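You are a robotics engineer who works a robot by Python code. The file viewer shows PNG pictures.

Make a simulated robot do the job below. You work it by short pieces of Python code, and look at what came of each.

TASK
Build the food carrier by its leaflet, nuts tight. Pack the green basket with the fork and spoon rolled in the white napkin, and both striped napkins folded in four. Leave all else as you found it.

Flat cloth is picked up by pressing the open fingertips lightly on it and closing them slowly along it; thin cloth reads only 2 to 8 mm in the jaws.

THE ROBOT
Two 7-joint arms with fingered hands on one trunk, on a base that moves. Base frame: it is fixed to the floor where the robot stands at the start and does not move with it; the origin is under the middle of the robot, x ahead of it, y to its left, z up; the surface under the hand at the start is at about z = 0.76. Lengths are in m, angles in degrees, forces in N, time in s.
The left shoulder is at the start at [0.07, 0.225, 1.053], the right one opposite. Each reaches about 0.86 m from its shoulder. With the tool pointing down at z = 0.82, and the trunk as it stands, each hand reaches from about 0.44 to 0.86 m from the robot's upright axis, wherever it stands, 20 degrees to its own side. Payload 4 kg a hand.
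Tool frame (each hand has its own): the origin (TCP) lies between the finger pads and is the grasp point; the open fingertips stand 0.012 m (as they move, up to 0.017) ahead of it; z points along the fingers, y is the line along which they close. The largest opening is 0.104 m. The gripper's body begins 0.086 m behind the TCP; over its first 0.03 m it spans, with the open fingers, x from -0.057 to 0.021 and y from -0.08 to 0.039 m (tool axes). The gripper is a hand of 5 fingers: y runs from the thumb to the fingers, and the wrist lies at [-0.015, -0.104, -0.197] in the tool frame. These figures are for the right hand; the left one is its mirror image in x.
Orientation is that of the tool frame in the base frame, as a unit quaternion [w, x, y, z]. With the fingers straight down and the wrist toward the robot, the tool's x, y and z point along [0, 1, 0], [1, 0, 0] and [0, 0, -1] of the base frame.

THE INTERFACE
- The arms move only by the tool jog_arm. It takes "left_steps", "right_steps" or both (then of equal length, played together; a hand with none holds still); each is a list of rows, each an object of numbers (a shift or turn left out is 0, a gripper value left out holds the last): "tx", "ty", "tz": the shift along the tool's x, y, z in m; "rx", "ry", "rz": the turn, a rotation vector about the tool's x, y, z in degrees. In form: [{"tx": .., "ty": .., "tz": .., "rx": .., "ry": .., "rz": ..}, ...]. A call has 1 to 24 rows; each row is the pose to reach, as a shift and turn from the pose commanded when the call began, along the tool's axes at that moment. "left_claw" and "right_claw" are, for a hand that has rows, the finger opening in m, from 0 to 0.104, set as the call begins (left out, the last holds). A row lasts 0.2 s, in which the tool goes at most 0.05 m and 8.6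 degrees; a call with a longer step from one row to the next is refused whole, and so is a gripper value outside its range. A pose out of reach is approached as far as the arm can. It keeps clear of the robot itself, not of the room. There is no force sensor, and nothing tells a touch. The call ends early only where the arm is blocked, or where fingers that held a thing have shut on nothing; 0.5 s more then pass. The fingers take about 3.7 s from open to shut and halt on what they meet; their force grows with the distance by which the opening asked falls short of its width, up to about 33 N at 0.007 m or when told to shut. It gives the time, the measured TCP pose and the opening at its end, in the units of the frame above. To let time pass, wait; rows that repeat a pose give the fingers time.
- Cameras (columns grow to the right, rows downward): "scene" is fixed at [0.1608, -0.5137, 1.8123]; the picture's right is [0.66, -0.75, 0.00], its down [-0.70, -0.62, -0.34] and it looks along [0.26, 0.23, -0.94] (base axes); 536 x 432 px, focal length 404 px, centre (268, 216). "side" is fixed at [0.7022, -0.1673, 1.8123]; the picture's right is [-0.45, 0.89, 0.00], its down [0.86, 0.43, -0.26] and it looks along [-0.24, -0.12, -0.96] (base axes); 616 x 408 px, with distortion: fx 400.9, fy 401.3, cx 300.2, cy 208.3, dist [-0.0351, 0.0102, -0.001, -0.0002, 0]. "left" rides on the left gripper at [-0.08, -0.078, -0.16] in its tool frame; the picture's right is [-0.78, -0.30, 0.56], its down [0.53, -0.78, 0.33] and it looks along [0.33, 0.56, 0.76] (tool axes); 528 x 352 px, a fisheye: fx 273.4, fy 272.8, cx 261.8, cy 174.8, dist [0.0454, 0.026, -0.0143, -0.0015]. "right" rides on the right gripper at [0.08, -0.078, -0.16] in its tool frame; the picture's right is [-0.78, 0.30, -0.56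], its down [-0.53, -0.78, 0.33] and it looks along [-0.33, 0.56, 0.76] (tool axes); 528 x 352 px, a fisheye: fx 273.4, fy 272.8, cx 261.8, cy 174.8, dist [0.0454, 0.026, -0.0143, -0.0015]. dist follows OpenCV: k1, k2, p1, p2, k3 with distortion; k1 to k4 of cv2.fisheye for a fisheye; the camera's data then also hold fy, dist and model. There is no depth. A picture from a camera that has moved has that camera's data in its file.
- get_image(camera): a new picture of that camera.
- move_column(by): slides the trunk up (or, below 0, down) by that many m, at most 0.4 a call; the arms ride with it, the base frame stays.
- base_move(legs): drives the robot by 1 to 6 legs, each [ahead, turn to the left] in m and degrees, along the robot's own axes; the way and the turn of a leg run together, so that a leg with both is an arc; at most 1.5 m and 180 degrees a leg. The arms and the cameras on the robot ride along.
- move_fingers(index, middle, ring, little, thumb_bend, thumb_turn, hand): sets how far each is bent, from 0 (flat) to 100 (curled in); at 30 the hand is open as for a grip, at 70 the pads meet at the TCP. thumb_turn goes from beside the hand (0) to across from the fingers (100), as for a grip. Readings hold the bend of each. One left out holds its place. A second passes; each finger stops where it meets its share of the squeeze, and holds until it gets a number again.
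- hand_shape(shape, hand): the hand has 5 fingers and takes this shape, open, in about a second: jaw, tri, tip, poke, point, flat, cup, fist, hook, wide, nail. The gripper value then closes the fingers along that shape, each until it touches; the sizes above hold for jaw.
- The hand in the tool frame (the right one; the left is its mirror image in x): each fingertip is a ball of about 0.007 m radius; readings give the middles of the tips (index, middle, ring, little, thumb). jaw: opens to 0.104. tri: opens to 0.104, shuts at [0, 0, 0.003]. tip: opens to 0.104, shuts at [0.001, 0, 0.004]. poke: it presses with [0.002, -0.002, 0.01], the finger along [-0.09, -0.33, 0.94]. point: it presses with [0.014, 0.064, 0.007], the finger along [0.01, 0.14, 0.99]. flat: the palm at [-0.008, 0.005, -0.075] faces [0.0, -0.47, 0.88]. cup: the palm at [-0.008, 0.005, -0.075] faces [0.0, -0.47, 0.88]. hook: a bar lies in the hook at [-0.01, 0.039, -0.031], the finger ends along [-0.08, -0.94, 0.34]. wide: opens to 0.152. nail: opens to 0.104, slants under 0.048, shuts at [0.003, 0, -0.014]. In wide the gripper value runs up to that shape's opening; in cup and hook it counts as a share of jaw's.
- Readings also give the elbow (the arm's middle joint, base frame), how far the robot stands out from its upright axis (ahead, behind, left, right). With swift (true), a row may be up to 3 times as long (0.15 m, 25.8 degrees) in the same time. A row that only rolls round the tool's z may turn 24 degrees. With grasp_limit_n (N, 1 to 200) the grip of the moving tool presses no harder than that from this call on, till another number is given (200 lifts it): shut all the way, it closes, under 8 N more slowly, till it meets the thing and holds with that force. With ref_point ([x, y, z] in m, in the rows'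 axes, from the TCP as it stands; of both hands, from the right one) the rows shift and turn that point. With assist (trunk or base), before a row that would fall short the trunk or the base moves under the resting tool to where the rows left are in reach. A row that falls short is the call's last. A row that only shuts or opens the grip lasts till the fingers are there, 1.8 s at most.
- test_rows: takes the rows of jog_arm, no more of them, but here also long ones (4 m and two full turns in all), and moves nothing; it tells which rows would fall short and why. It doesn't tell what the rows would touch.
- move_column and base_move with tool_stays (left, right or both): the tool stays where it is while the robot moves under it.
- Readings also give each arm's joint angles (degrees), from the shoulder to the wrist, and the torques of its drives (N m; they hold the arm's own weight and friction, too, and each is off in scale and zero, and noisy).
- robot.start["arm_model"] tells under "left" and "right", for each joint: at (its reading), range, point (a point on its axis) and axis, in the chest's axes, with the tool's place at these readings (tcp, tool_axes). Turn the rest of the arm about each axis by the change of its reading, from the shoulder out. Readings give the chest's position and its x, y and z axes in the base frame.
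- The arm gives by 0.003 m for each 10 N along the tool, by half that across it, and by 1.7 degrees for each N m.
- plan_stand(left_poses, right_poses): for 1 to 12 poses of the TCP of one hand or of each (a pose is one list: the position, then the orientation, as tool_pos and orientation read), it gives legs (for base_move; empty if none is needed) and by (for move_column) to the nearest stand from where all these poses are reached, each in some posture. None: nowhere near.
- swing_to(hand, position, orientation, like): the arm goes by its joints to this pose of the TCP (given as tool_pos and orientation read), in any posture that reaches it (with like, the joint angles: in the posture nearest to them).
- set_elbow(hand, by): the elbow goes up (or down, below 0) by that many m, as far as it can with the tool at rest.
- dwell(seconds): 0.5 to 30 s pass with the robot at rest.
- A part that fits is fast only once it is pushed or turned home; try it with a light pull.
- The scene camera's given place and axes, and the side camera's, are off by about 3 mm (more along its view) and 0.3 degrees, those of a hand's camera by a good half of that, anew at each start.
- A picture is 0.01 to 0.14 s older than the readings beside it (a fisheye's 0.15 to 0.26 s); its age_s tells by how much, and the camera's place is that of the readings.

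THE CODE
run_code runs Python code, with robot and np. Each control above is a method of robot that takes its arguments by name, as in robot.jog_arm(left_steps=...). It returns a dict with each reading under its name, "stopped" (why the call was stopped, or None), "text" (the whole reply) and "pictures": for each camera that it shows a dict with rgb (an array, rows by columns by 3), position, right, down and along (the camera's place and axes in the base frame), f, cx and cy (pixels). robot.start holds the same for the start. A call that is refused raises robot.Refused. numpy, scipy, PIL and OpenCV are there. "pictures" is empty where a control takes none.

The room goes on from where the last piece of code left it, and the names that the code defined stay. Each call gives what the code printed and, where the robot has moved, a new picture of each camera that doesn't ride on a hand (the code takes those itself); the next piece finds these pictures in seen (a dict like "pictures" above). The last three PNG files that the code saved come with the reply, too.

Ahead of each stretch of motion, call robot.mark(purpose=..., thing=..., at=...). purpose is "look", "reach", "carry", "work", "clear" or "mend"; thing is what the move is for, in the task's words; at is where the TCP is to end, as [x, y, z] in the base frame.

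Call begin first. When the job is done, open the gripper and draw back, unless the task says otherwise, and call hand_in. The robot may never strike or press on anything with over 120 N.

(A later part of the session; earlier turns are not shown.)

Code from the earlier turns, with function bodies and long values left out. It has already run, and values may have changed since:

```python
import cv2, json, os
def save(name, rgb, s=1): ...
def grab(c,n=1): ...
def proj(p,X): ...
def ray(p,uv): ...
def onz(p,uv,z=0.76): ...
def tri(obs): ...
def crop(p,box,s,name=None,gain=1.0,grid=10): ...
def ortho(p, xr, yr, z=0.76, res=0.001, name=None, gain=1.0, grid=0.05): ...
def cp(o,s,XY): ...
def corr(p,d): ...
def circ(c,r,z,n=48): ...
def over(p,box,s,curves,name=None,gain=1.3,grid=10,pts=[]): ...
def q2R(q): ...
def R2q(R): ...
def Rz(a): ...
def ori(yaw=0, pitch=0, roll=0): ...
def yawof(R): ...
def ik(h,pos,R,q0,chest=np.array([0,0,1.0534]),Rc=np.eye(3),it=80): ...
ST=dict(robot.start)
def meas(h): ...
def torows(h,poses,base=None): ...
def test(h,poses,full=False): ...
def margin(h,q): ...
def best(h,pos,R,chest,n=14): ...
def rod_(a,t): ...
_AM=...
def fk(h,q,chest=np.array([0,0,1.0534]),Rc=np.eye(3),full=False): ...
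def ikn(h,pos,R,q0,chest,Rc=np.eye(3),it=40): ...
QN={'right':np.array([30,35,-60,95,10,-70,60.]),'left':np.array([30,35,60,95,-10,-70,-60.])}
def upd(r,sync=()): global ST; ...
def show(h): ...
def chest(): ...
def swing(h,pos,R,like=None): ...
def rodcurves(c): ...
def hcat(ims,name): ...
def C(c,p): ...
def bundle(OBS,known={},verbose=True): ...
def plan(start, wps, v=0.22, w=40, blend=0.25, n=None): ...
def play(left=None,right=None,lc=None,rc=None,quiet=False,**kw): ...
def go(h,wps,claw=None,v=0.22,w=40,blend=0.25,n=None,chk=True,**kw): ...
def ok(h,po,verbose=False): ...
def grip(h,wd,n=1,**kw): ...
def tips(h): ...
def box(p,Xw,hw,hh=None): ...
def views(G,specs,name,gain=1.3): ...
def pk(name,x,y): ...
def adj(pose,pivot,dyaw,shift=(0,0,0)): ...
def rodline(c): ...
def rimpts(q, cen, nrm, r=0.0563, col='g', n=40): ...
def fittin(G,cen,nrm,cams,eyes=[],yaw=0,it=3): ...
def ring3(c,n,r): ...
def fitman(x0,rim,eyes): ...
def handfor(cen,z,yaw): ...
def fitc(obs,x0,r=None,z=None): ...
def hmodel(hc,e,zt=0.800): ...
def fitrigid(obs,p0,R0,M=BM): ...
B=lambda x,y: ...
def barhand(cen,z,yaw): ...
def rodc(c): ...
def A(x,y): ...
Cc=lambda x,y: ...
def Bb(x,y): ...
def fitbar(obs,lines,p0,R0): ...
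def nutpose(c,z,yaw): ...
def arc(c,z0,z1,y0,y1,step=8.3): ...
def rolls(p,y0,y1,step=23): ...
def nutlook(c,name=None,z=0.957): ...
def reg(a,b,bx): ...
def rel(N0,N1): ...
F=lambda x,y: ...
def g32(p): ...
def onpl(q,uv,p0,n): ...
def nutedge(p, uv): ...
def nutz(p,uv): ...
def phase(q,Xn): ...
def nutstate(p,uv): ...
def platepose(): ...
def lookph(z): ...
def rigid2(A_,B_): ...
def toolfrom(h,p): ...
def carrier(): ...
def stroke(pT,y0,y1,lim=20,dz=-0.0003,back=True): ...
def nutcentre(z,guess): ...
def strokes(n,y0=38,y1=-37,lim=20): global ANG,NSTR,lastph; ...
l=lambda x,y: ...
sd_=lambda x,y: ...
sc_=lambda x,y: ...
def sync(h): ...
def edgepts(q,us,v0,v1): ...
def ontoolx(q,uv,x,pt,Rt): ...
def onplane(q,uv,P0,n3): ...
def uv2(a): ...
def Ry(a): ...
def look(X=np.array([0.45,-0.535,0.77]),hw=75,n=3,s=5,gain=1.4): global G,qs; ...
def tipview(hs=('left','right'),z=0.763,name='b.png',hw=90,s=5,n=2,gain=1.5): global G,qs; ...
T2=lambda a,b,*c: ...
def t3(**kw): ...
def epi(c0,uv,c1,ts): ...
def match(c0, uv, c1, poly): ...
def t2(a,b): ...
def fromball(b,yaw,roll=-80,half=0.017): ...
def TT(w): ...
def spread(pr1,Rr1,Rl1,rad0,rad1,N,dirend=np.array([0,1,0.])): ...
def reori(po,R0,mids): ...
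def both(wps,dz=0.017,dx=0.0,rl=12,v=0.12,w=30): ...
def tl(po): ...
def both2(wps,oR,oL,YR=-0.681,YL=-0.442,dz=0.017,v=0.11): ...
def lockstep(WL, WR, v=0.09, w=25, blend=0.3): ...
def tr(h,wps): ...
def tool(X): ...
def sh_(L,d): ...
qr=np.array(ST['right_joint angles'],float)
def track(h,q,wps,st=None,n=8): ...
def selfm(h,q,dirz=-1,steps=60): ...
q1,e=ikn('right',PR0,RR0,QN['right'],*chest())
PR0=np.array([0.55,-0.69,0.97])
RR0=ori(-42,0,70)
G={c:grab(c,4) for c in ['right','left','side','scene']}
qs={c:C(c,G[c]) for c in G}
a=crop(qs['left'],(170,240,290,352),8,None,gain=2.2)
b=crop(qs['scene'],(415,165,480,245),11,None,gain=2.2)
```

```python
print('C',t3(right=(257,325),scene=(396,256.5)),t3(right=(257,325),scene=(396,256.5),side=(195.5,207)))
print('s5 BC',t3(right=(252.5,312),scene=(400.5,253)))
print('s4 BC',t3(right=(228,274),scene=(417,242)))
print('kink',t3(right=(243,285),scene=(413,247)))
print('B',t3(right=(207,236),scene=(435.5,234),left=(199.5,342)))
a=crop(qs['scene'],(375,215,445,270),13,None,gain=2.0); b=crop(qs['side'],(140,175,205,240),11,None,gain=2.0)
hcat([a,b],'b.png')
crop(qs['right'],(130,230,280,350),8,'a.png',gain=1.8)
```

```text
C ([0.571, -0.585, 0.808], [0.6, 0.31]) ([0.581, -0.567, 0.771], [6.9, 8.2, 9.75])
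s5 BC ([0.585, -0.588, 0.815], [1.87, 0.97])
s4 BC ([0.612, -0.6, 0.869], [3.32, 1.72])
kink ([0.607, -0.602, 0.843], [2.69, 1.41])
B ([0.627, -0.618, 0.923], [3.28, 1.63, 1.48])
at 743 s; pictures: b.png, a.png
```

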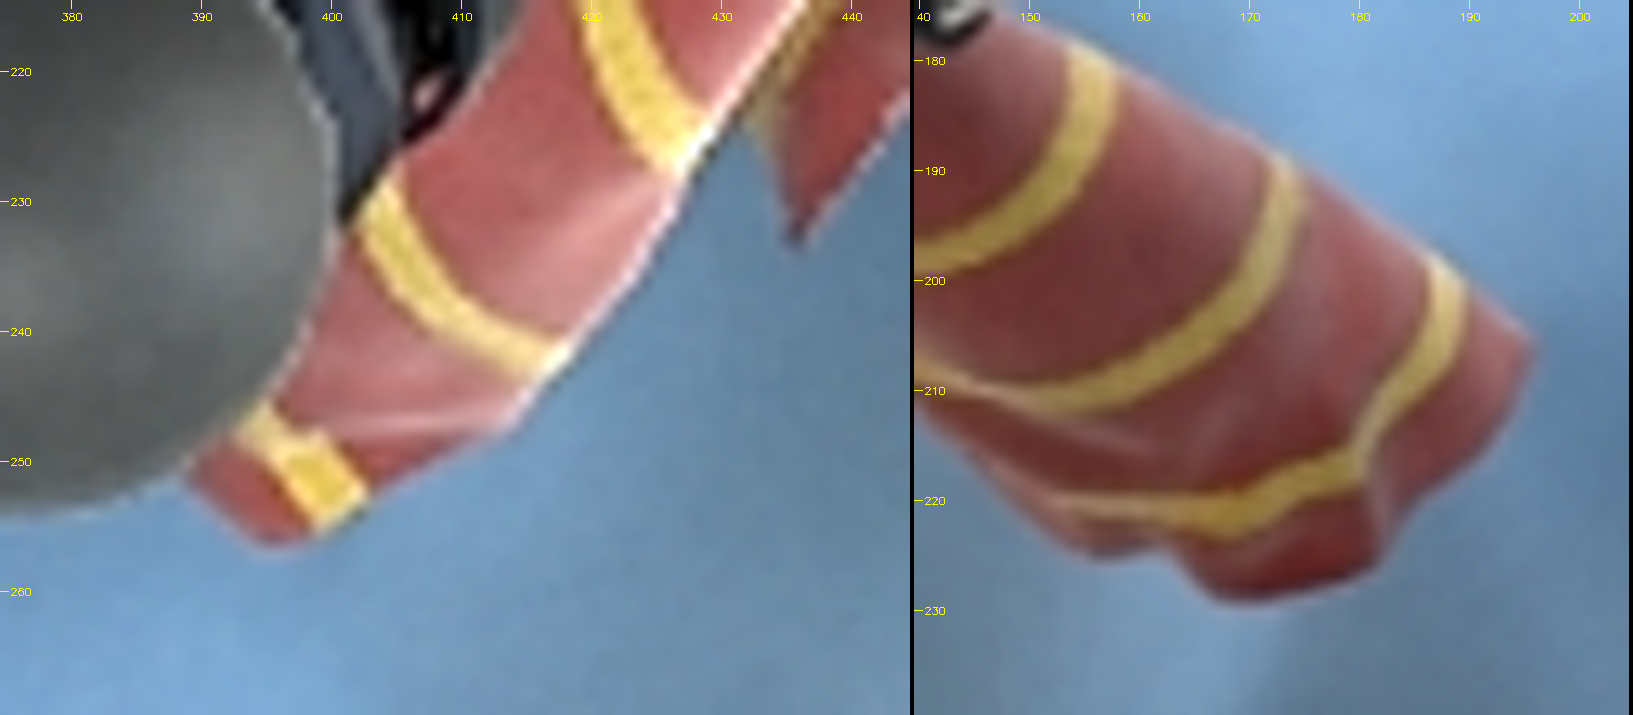

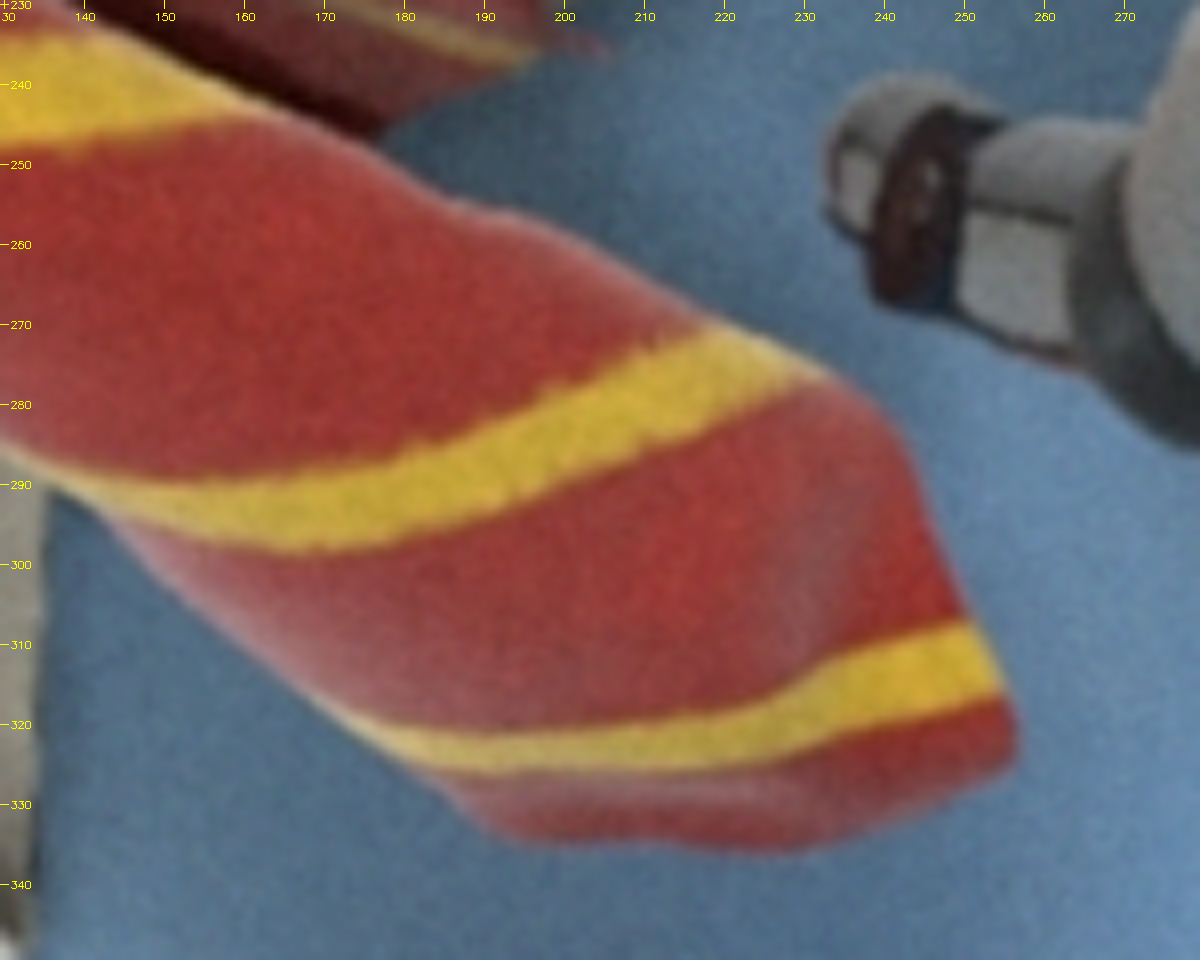

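```python
qr=np.array(ST['right_joint angles'],float); qL=np.array(ST['left_joint angles'],float)
for z in (1.08,1.15):
  for yaw in (-50,-35,-20):
    for ro in (105,120):
        o=track('right',qr,[([0.57,-0.66,z-0.06],ori(yaw,0,90)),([0.63,-0.60,z],ori(yaw,0,ro))],n=12)[-1]
        print(z,yaw,ro,o,'|',tr('right',[([0.57,-0.66,z-0.06],ori(yaw,0,90)),([0.63,-0.60,z],ori(yaw,0,ro))])[:90])
for yaw in (50,65,80):
    print(yaw,track('left',qL,[([0.60,-0.55,1.40],ori(yaw,0,-70))])[-1],tr('left',[([0.60,-0.55,1.40],ori(yaw,0,-70))])[:90])
print(ST['trunk travel left (down, up)'])
```

```text
1.08 -50 105 ([42, -12, -49, 98, -48, -60, 149], np.float64(0.0), [0.3, -0.85, 0.83]) | every row is in reach
1.08 -50 120 ([35, -16, -46, 91, -73, -47, 172], np.float64(0.0043), [0.27, -0.83, 0.81]) | right hand would fall short: row 2 (row 2: the arm would meet the robot's body; short by 0
1.08 -35 105 ([40, -7, -43, 102, -28, -45, 139], np.float64(0.0), [0.29, -0.88, 0.82]) | every row is in reach
1.08 -35 120 ([27, -20, -32, 95, -51, -21, 149], np.float64(0.0), [0.23, -0.81, 0.79]) | every row is in reach
1.08 -20 105 ([43, 0, -39, 101, 0, -33, 125], np.float64(0.0), [0.3, -0.92, 0.82]) | every row is in reach
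1.08 -20 120 ([32, -12, -31, 95, -7, -15, 123], np.float64(0.0), [0.26, -0.86, 0.79]) | every row is in reach
1.15 -50 105 ([53, -12, -49, 99, -38, -68, 146], np.float64(0.0), [0.34, -0.86, 0.88]) | every row is in reach
1.15 -50 120 ([45, -16, -46, 93, -60, -53, 164], np.float64(0.0), [0.31, -0.83, 0.84]) | every row is in reach
1.15 -35 105 ([52, -6, -44, 102, -20, -55, 139], np.float64(0.0), [0.34, -0.89, 0.87]) | every row is in reach
1.15 -35 120 ([40, -16, -37, 97, -41, -35, 150], np.float64(0.0), [0.29, -0.84, 0.83]) | every row is in reach
1.15 -20 105 ([53, 0, -40, 101, 4, -41, 129], np.float64(0.0), [0.34, -0.93, 0.87]) | every row is in reach
1.15 -20 120 ([42, -10, -33, 97, -9, -25, 132], np.float64(0.0), [0.3, -0.87, 0.83]) | every row is in reach
50 ([127, 37, -63, 88, 59, -93, 122], np.float64(0.0), [0.33, -0.3, 1.23]) every row is in reach
65 ([132, 32, -72, 87, 53, -103, 133], np.float64(0.0), [0.33, -0.33, 1.26]) every row is in reach
80 ([137, 24, -81, 81, 50, -111, 141], np.float64(0.0), [0.32, -0.37, 1.29]) every row is in reach
[-0.551, 0.389]
at 743 s; pictures: scene, side
```

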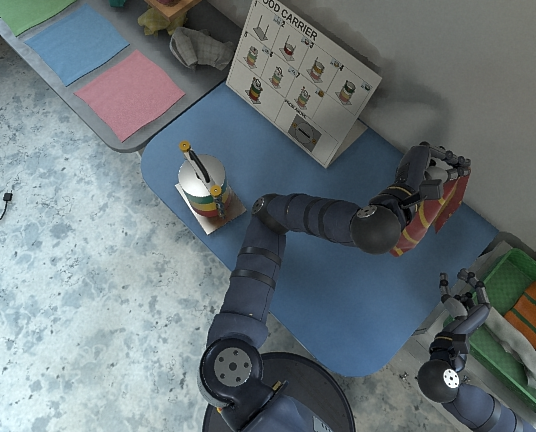

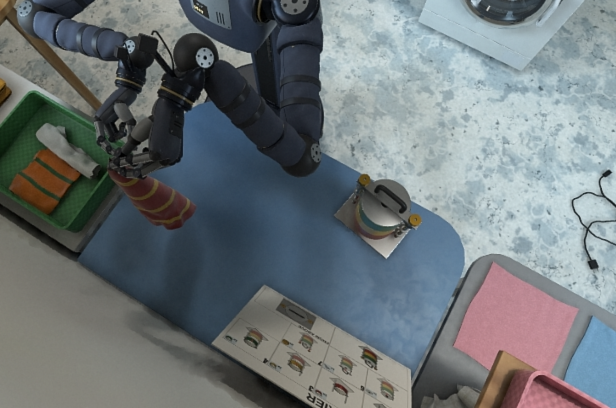

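```python
WL=[([0.60,-0.55,1.42],ori(50,0,-70))]
WR=[([0.60,-0.675,1.05],ori(-25,0,112))]
a,b=lockstep(WL,WR,v=0.12,w=25,blend=0.6)
if ok('left',a) and ok('right',b):
    robot.mark(purpose='reach',thing='red striped napkin',at=[0.60,-0.675,1.05])
    play(left=a,right=b)
    print(ST['left_elbow'],ST['right_elbow'])
    import time; time.sleep(2)
    look([0.60,-0.58,1.15],100,2,4)
    crop(qs['right'],(40,60,330,330),5,'c.png',gain=2.0)
```

```text
left t=745.9 [ 0.601  -0.5495  1.4194] yaw 50.1 z [ 0.722 -0.603 -0.34 ] err mm [ 1.   0.5 -0.6] deg [ 0.  -0.2  0.1] w 0.0 q [112, 21, -30, 84, 32, -109, 104] stop None
right t=745.9 [ 0.5999 -0.675   1.0499] yaw -25.1 z [0.392 0.84  0.375] err mm [-0.1  0.  -0.1] deg [-0.1 -0.2 -0.1] w 0.0237 q [35, 13, -42, 111, -22, -30, 152] stop None
[0.398, -0.386, 1.187] [0.261, -0.993, 0.797]
b.png [('scene', (336, 94, 536, 294), 4, 0), ('side', (17, 56, 217, 256), 4, 804)]
at 746 s; pictures: scene, side, a.png, b.png, c.png
```

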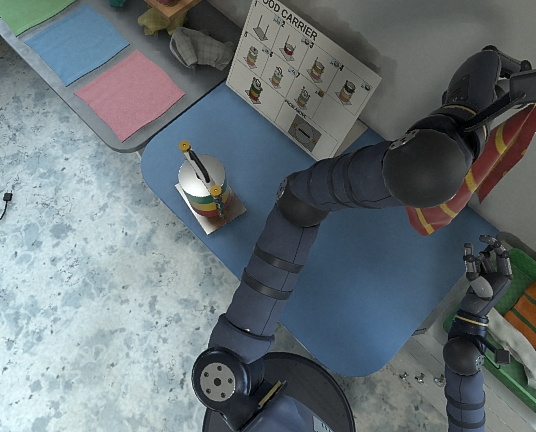

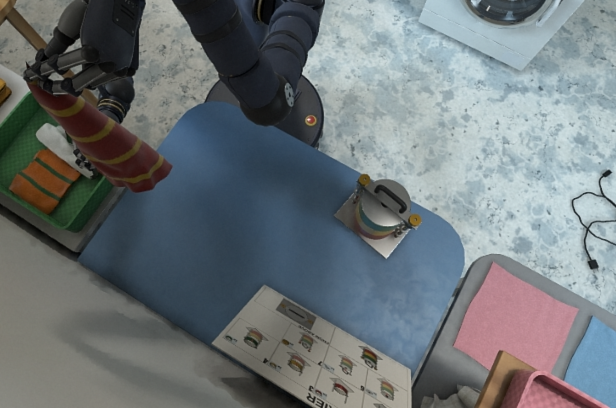

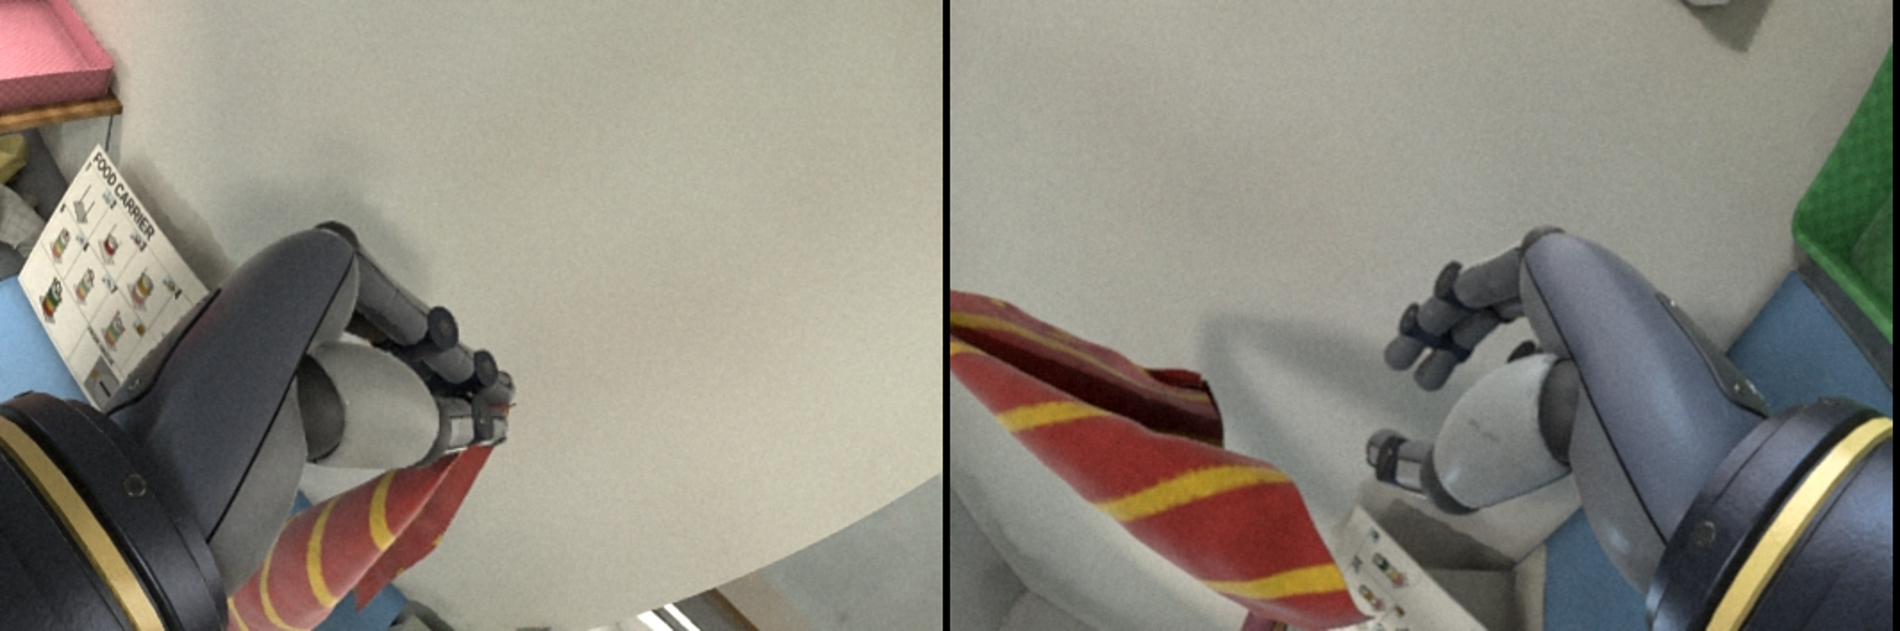

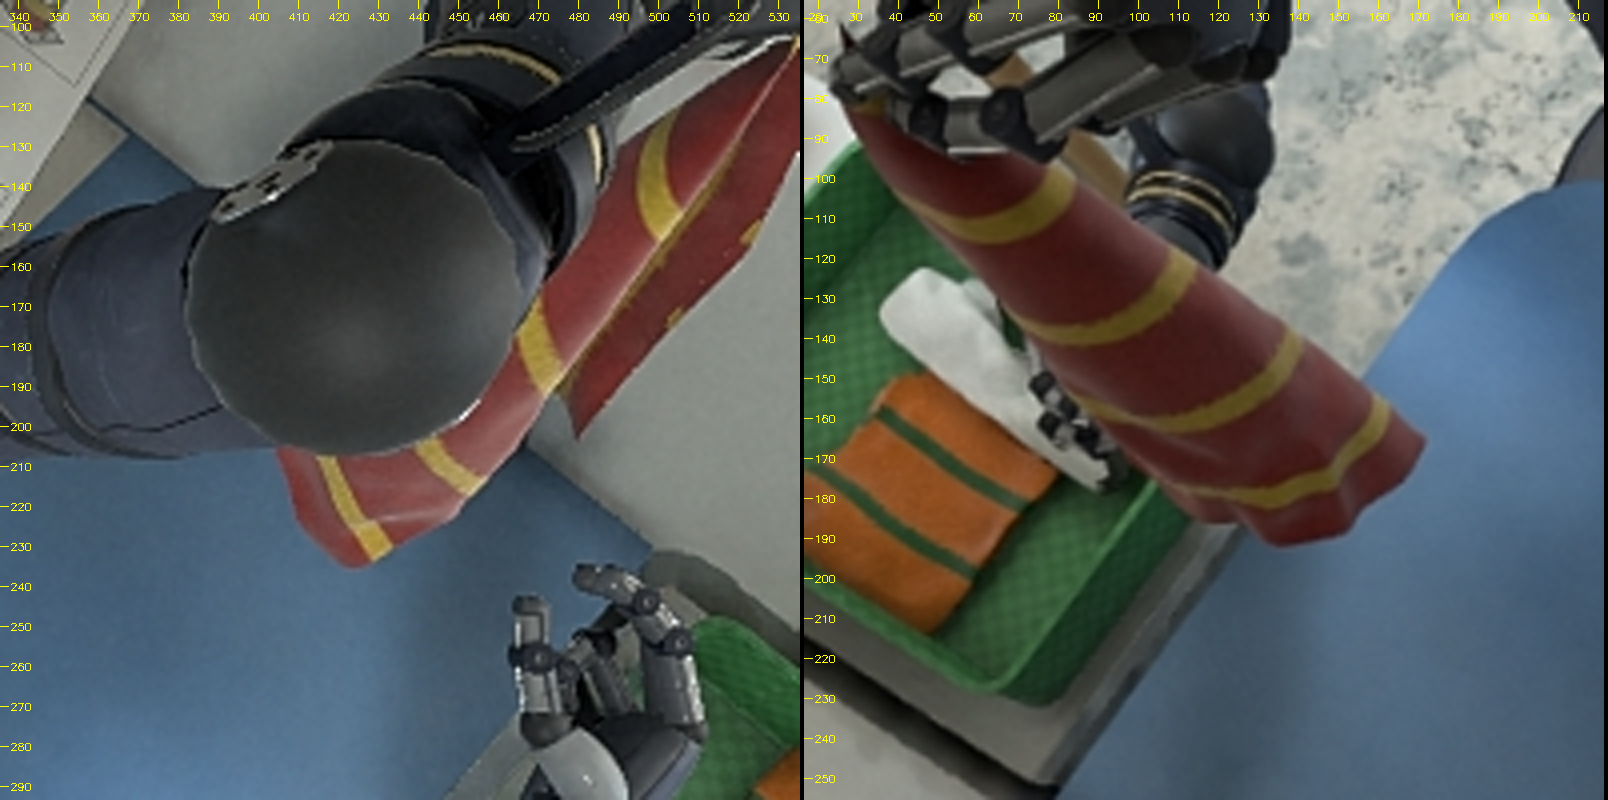

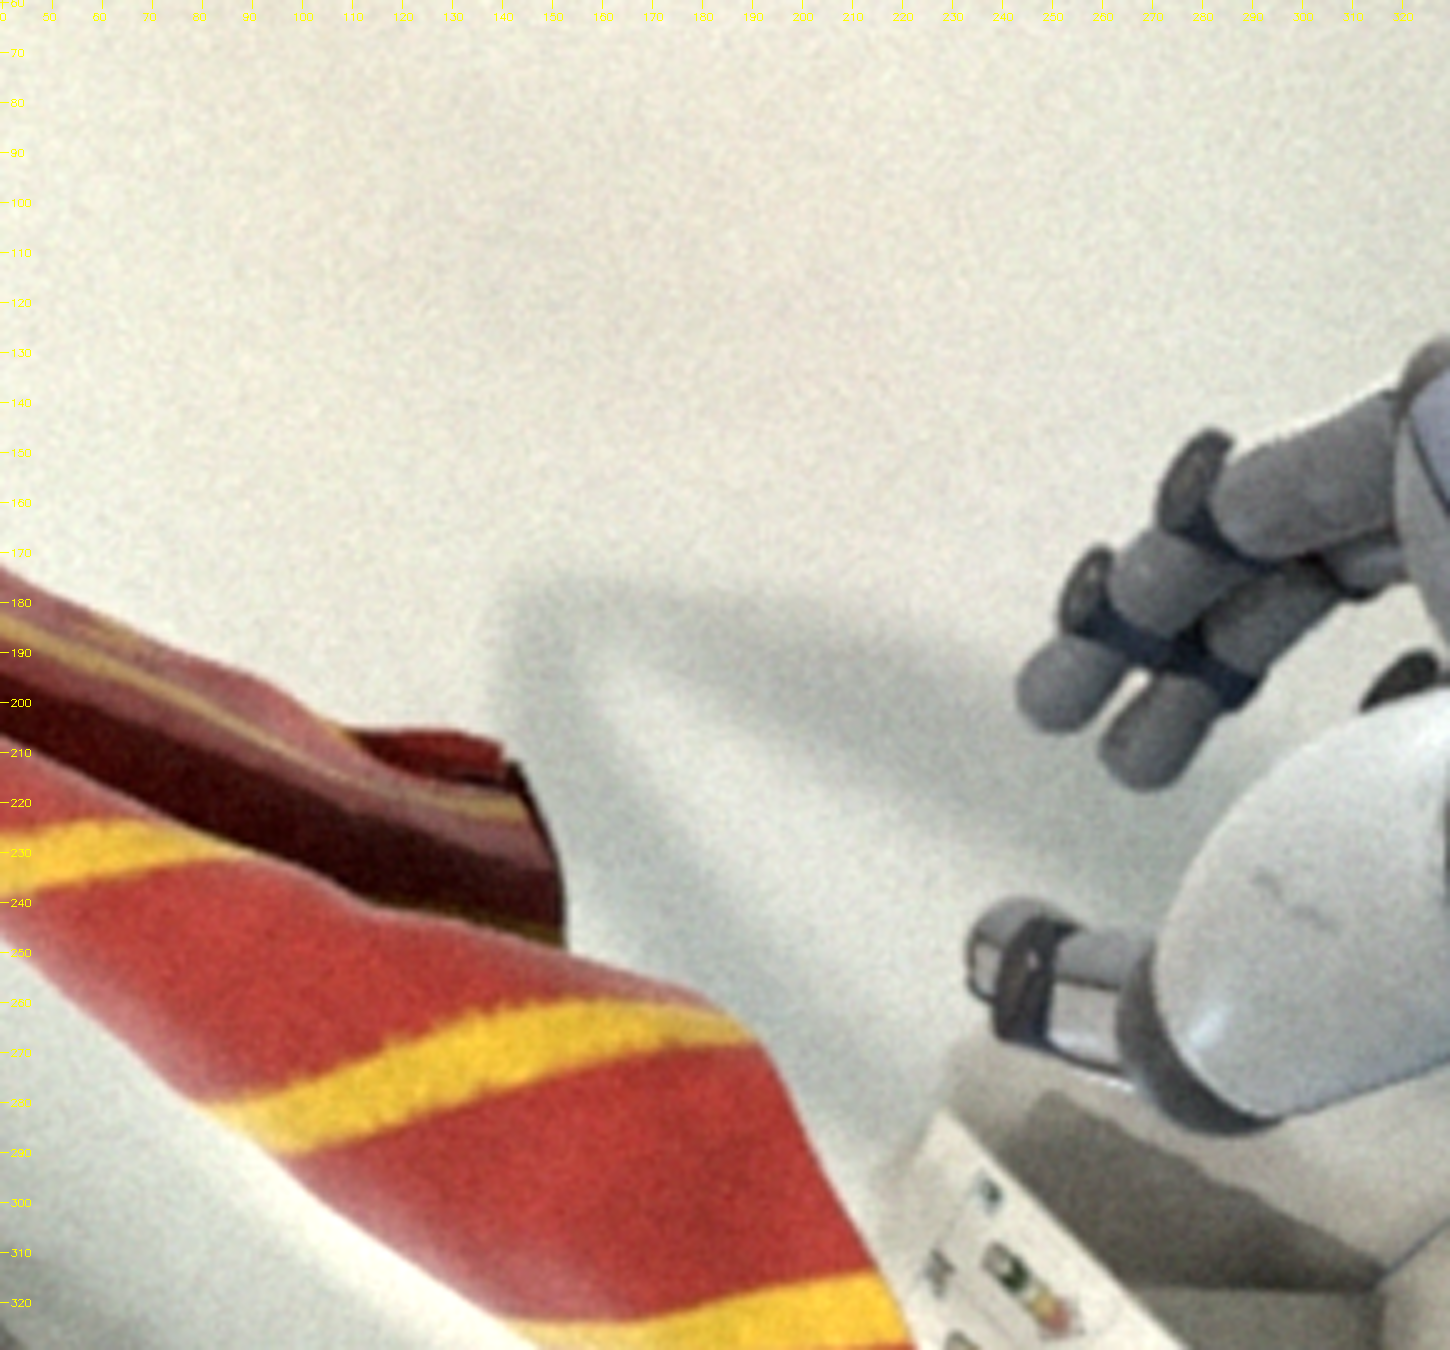

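```python
G={c:grab(c,6) for c in ['right','left','side','scene']}; qs={c:C(c,G[c]) for c in G}
im=G['right']['rgb'].astype(float); q2=dict(qs['right']); q2['rgb']=(255*(im/255)**0.6)
crop(q2,(85,185,185,275),14,'a.png',gain=1.4)
print({k:(v if k!='rgb' else None) for k,v in qs['right'].items()})
print('B/D',t3(scene=(480,203.5),left=(199.5,342)),proj(qs['right'],np.array([tri([(qs['scene'],(480,203.5)),(qs['left'],(199.5,342))])[0]])))
crop(qs['left'],(180,290,250,352),12,'b.png',gain=2.2)
```

```text
{'position': array([ 0.4531, -0.8029,  1.0626]), 'right': array([ 0.1723, -0.3315, -0.9276]), 'down': array([-0.487 ,  0.7899, -0.3727]), 'along': array([ 0.8563,  0.5159, -0.0254]), 'f': 273.4, 'cx': 261.8, 'cy': 174.8, 'fy': 272.8, 'dist': array([ 0.0454,  0.026 , -0.0143, -0.0015]), 'model': 'fisheye', 'age_s': 0.232, 'rgb': None, 'clock': None}
B/D ([0.603, -0.616, 1.157], [0.68, 0.75]) [[122.3321 219.2473]]
at 746 s; pictures: a.png, b.png
```

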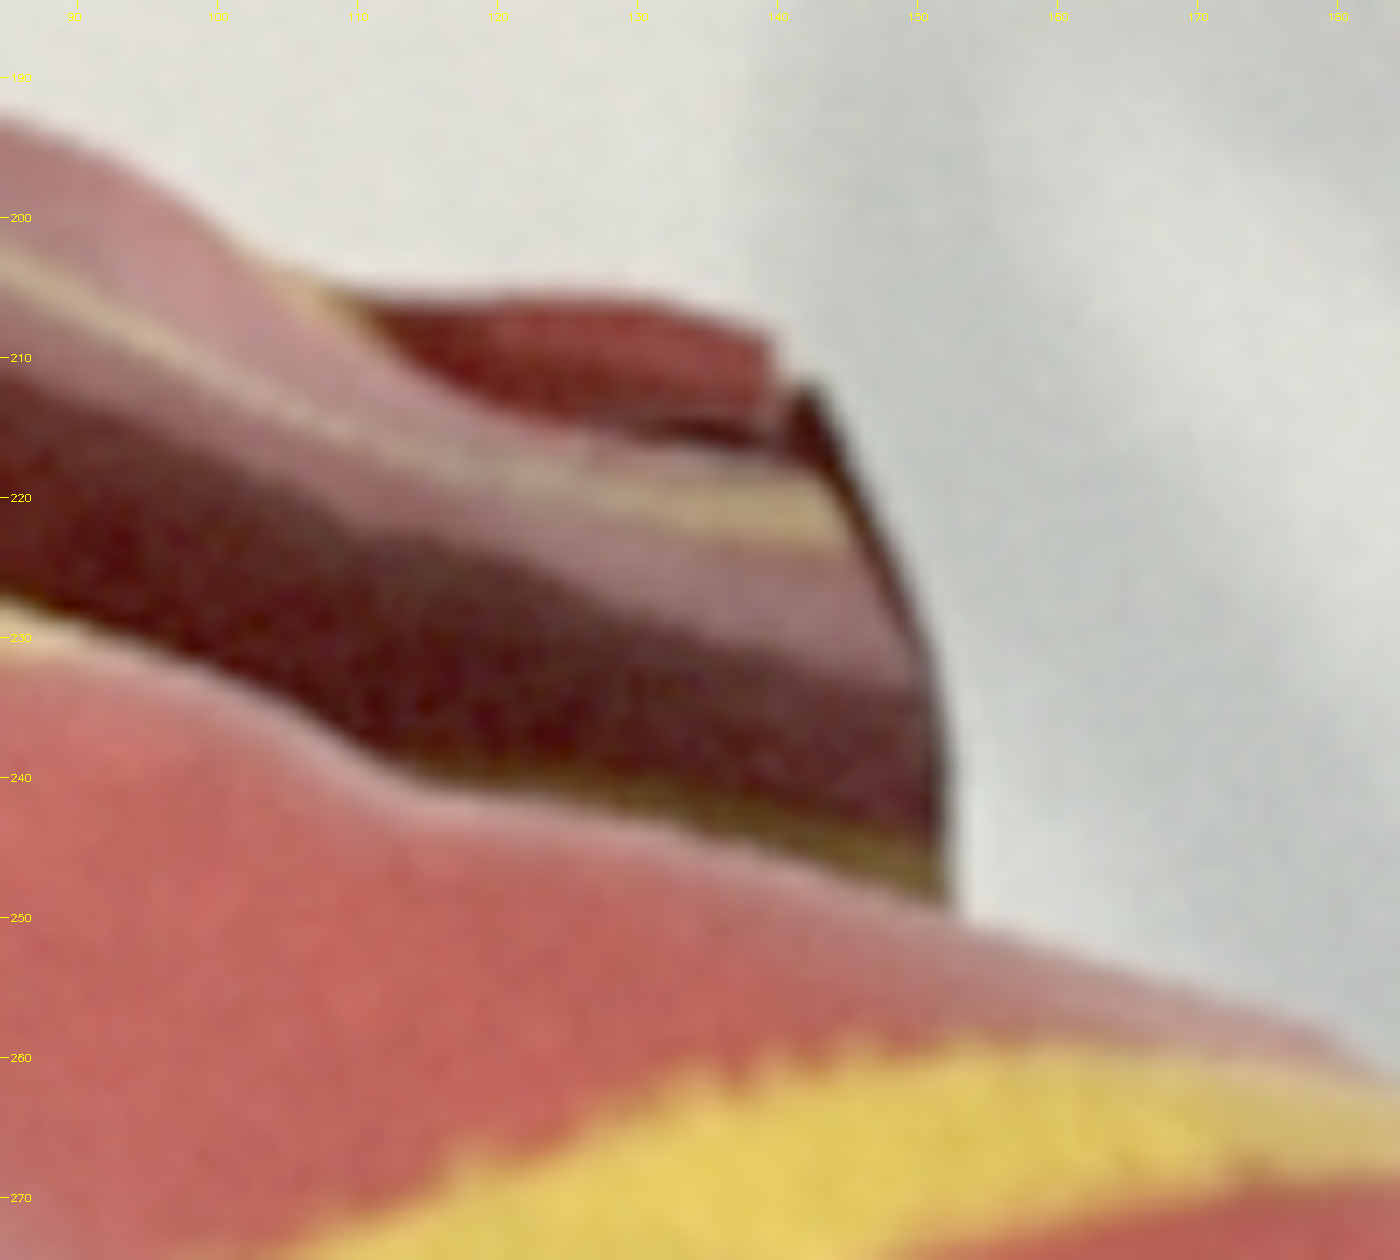

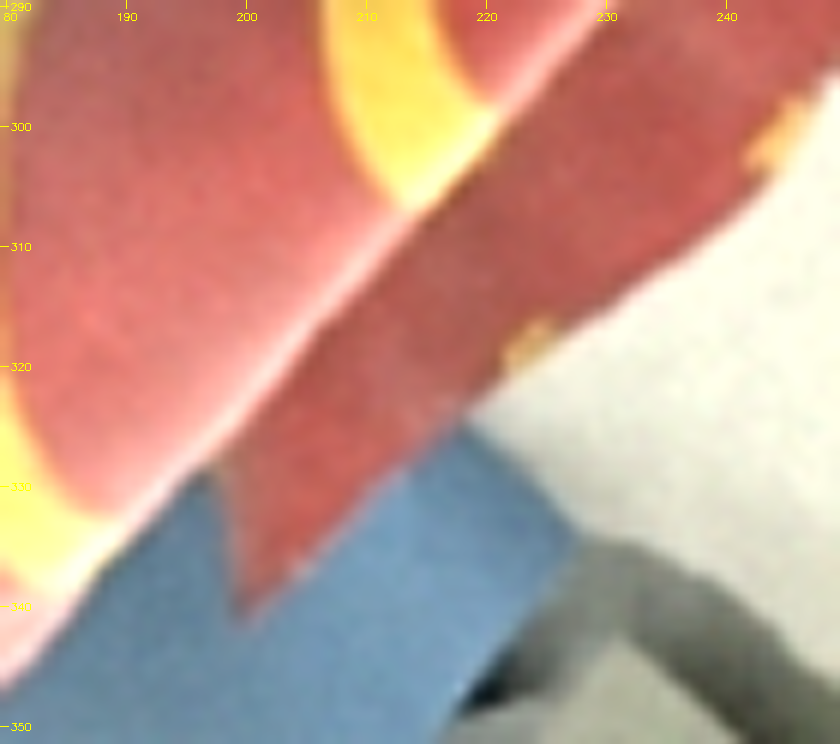

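```python
WL=[([0.62,-0.57,1.40],ori(-5,0,-70))]
WR=[([0.56,-0.635,1.005],ori(-18,0,120))]
print(tr('left',WL)); print(tr('right',WR+[([0.567,-0.55,1.04],ori(-18,0,120))]))
a,b=lockstep(WL,WR,v=0.1,w=22,blend=0.6)
if ok('left',a) and ok('right',b):
    robot.mark(purpose='reach',thing='red striped napkin',at=[0.565,-0.55,1.037])
    play(left=a,right=b)
    print(ST['left_elbow'],ST['right_elbow'])
    time.sleep(2.5)
    look([0.58,-0.56,1.08],80,2,5)
    crop(qs['right'],(60,110,330,352),6,'c.png',gain=1.7)
```

```text
every row is in reach
every row is in reach
left t=749.4 [ 0.6212 -0.5694  1.3994] yaw -5.1 z [-0.083 -0.937 -0.34 ] err mm [ 1.2  0.6 -0.6] deg [-0.1  0.  -0.1] w 0.0 q [108, 18, -8, 53, 68, -96, 59] stop None
right t=749.4 [ 0.5602 -0.6344  1.0047] yaw -18.0 z [0.269 0.825 0.498] err mm [ 0.2  0.6 -0.3] deg [-0.1  0.1 -0. ] w 0.0237 q [20, 2, -38, 108, -32, -11, 154] stop None
[0.407, -0.393, 1.17] [0.195, -0.93, 0.75]
b.png [('scene', (350, 129, 510, 289), 5, 0), ('side', (67, 85, 227, 245), 5, 804)]
at 750 s; pictures: scene, side, a.png, b.png, c.png
```

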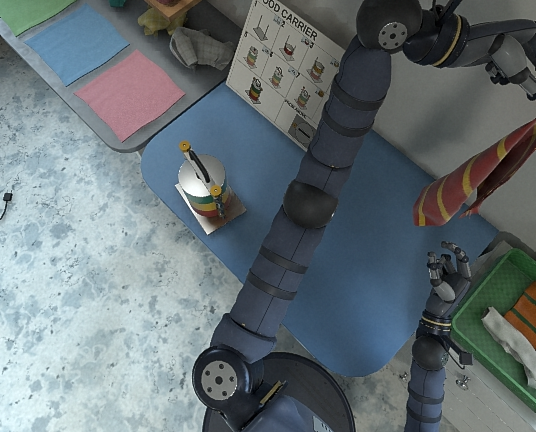

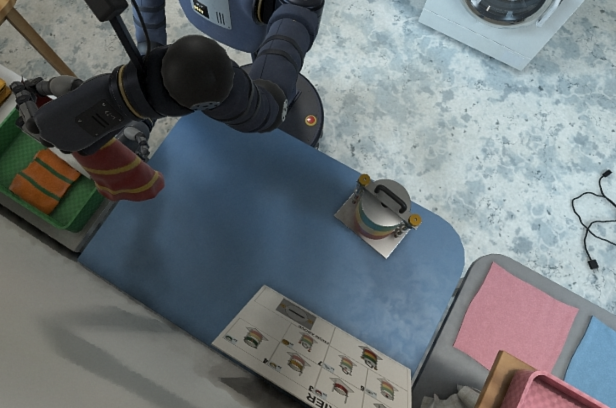

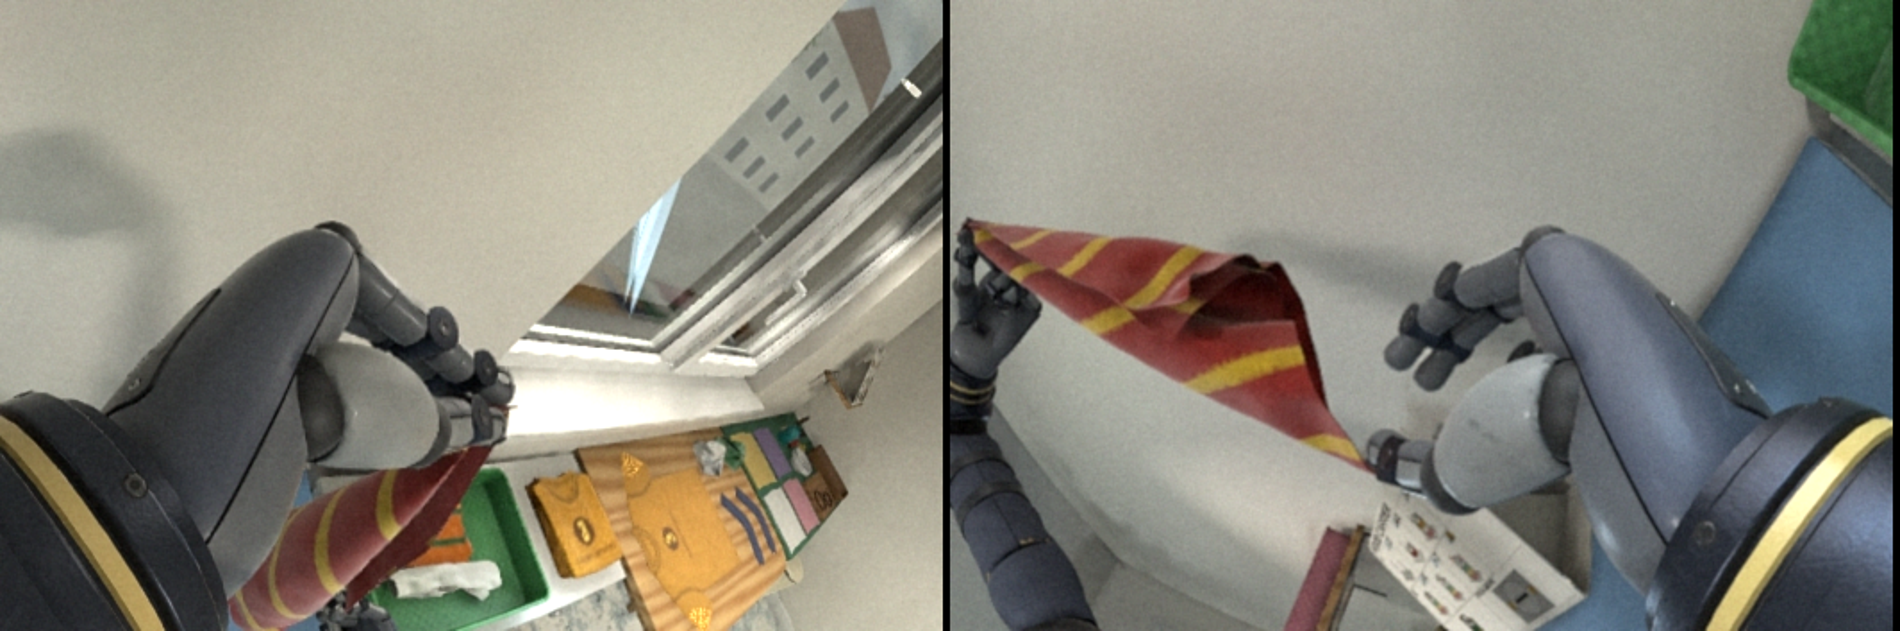

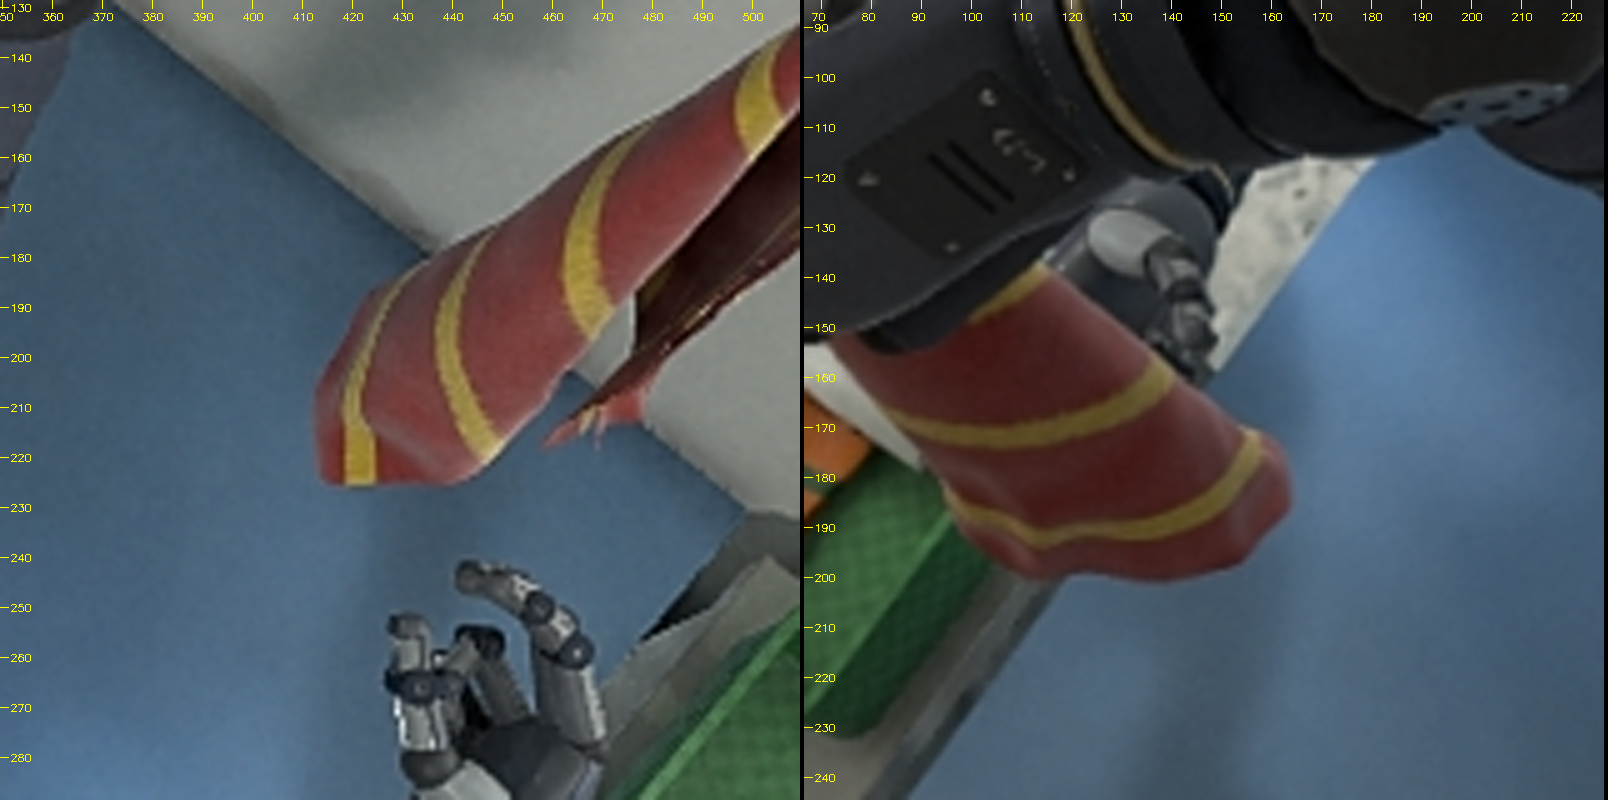

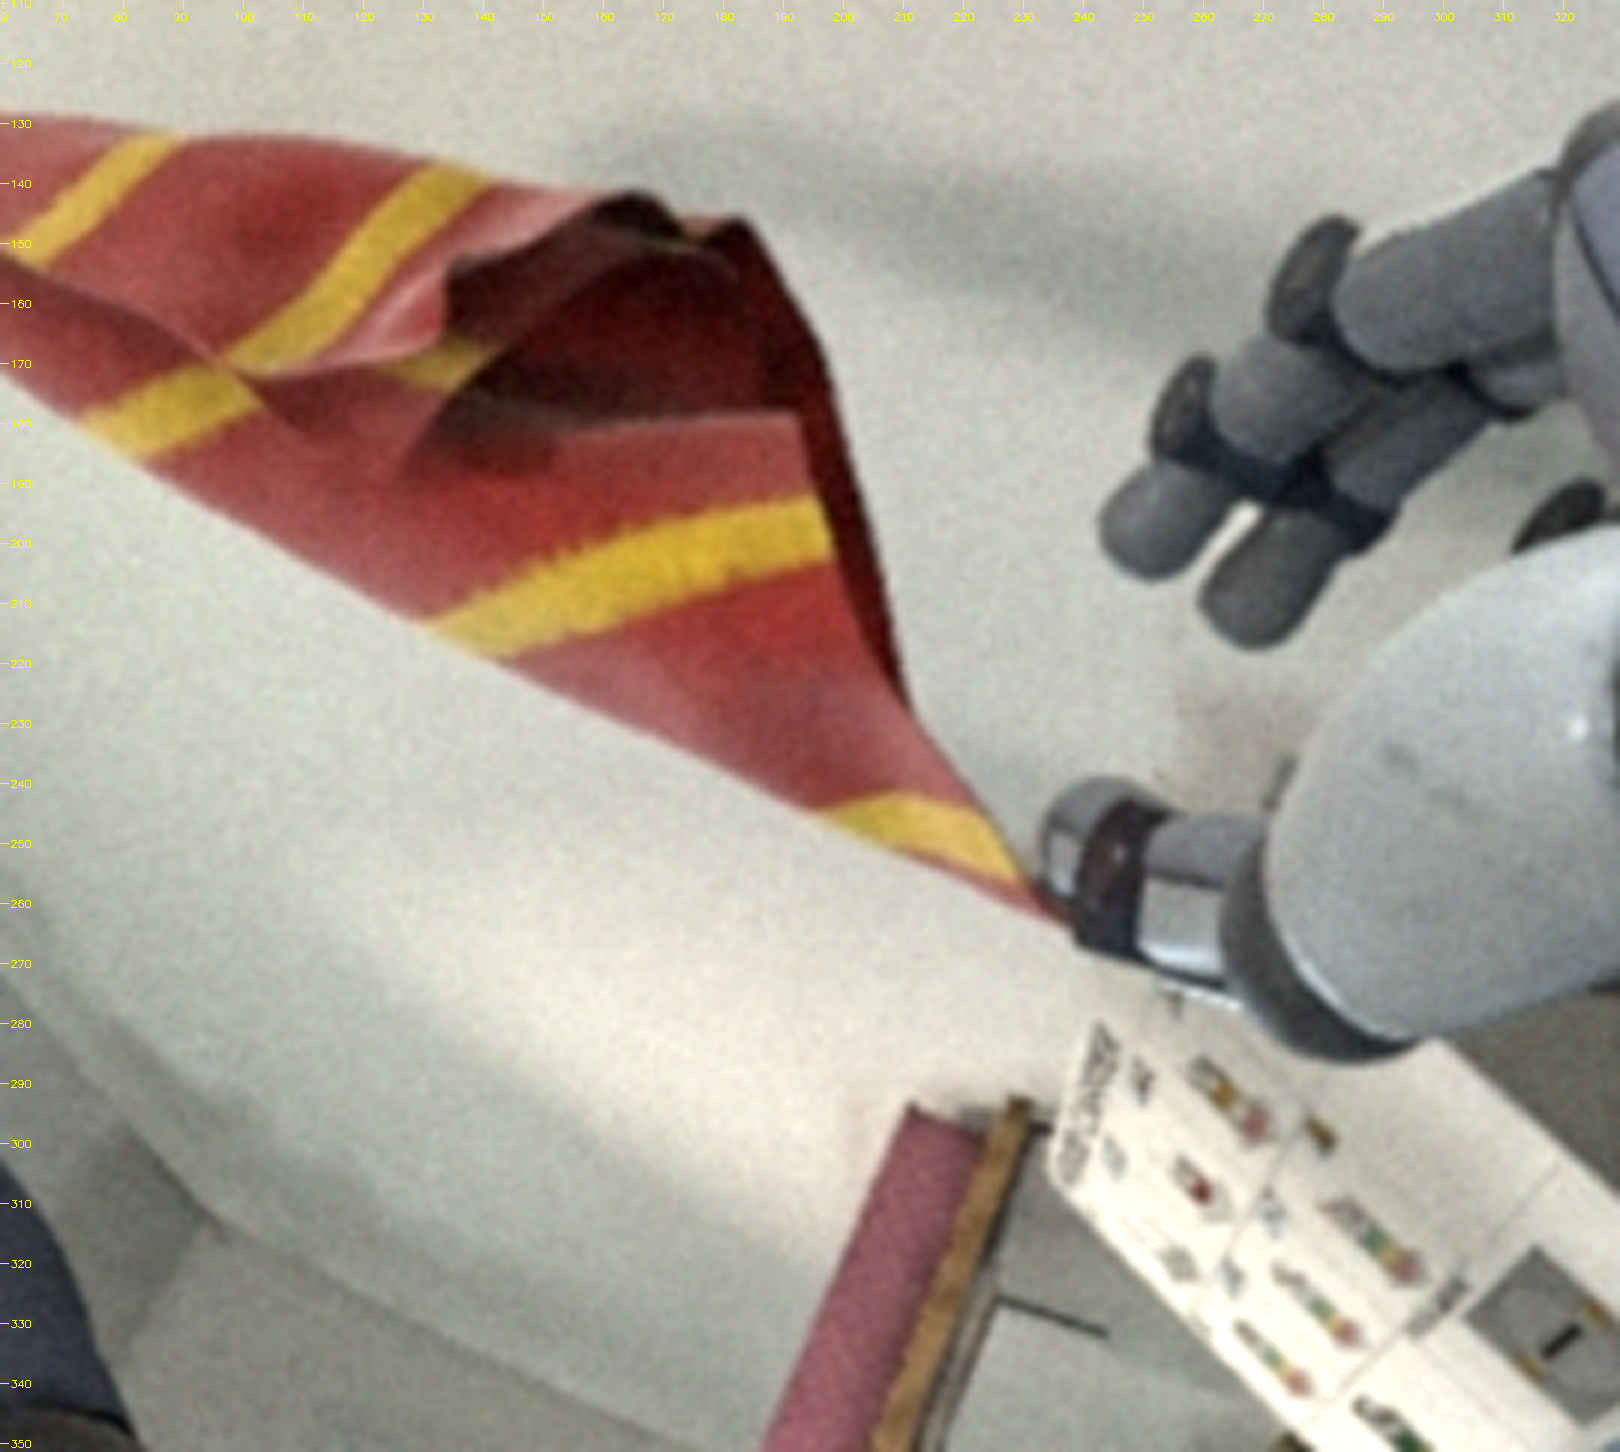

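```python
G={c:grab(c,5) for c in ['right','left','side','scene']}; qs={c:C(c,G[c]) for c in G}
def gam(q,g=0.6):
    q2=dict(q); q2['rgb']=255*(q['rgb'].astype(float)/255)**g; return q2
crop(gam(qs['right']),(70,125,205,215),12,'a.png',gain=1.4)
hcat([crop(gam(qs['scene']),(445,175,505,228),16,None,gain=1.4),crop(gam(qs['left']),(180,295,245,352),14,None,gain=1.4)],'b.png')
print('B',t3(right=(121,191),scene=(458,218.5)))
print('D',t3(right=(133,165),scene=(469,218)))
```

```text
B ([0.57, -0.605, 1.13], [0.01, 0.01])
D ([0.588, -0.621, 1.126], [2.2, 1.24])
at 750 s; pictures: a.png, b.png
```

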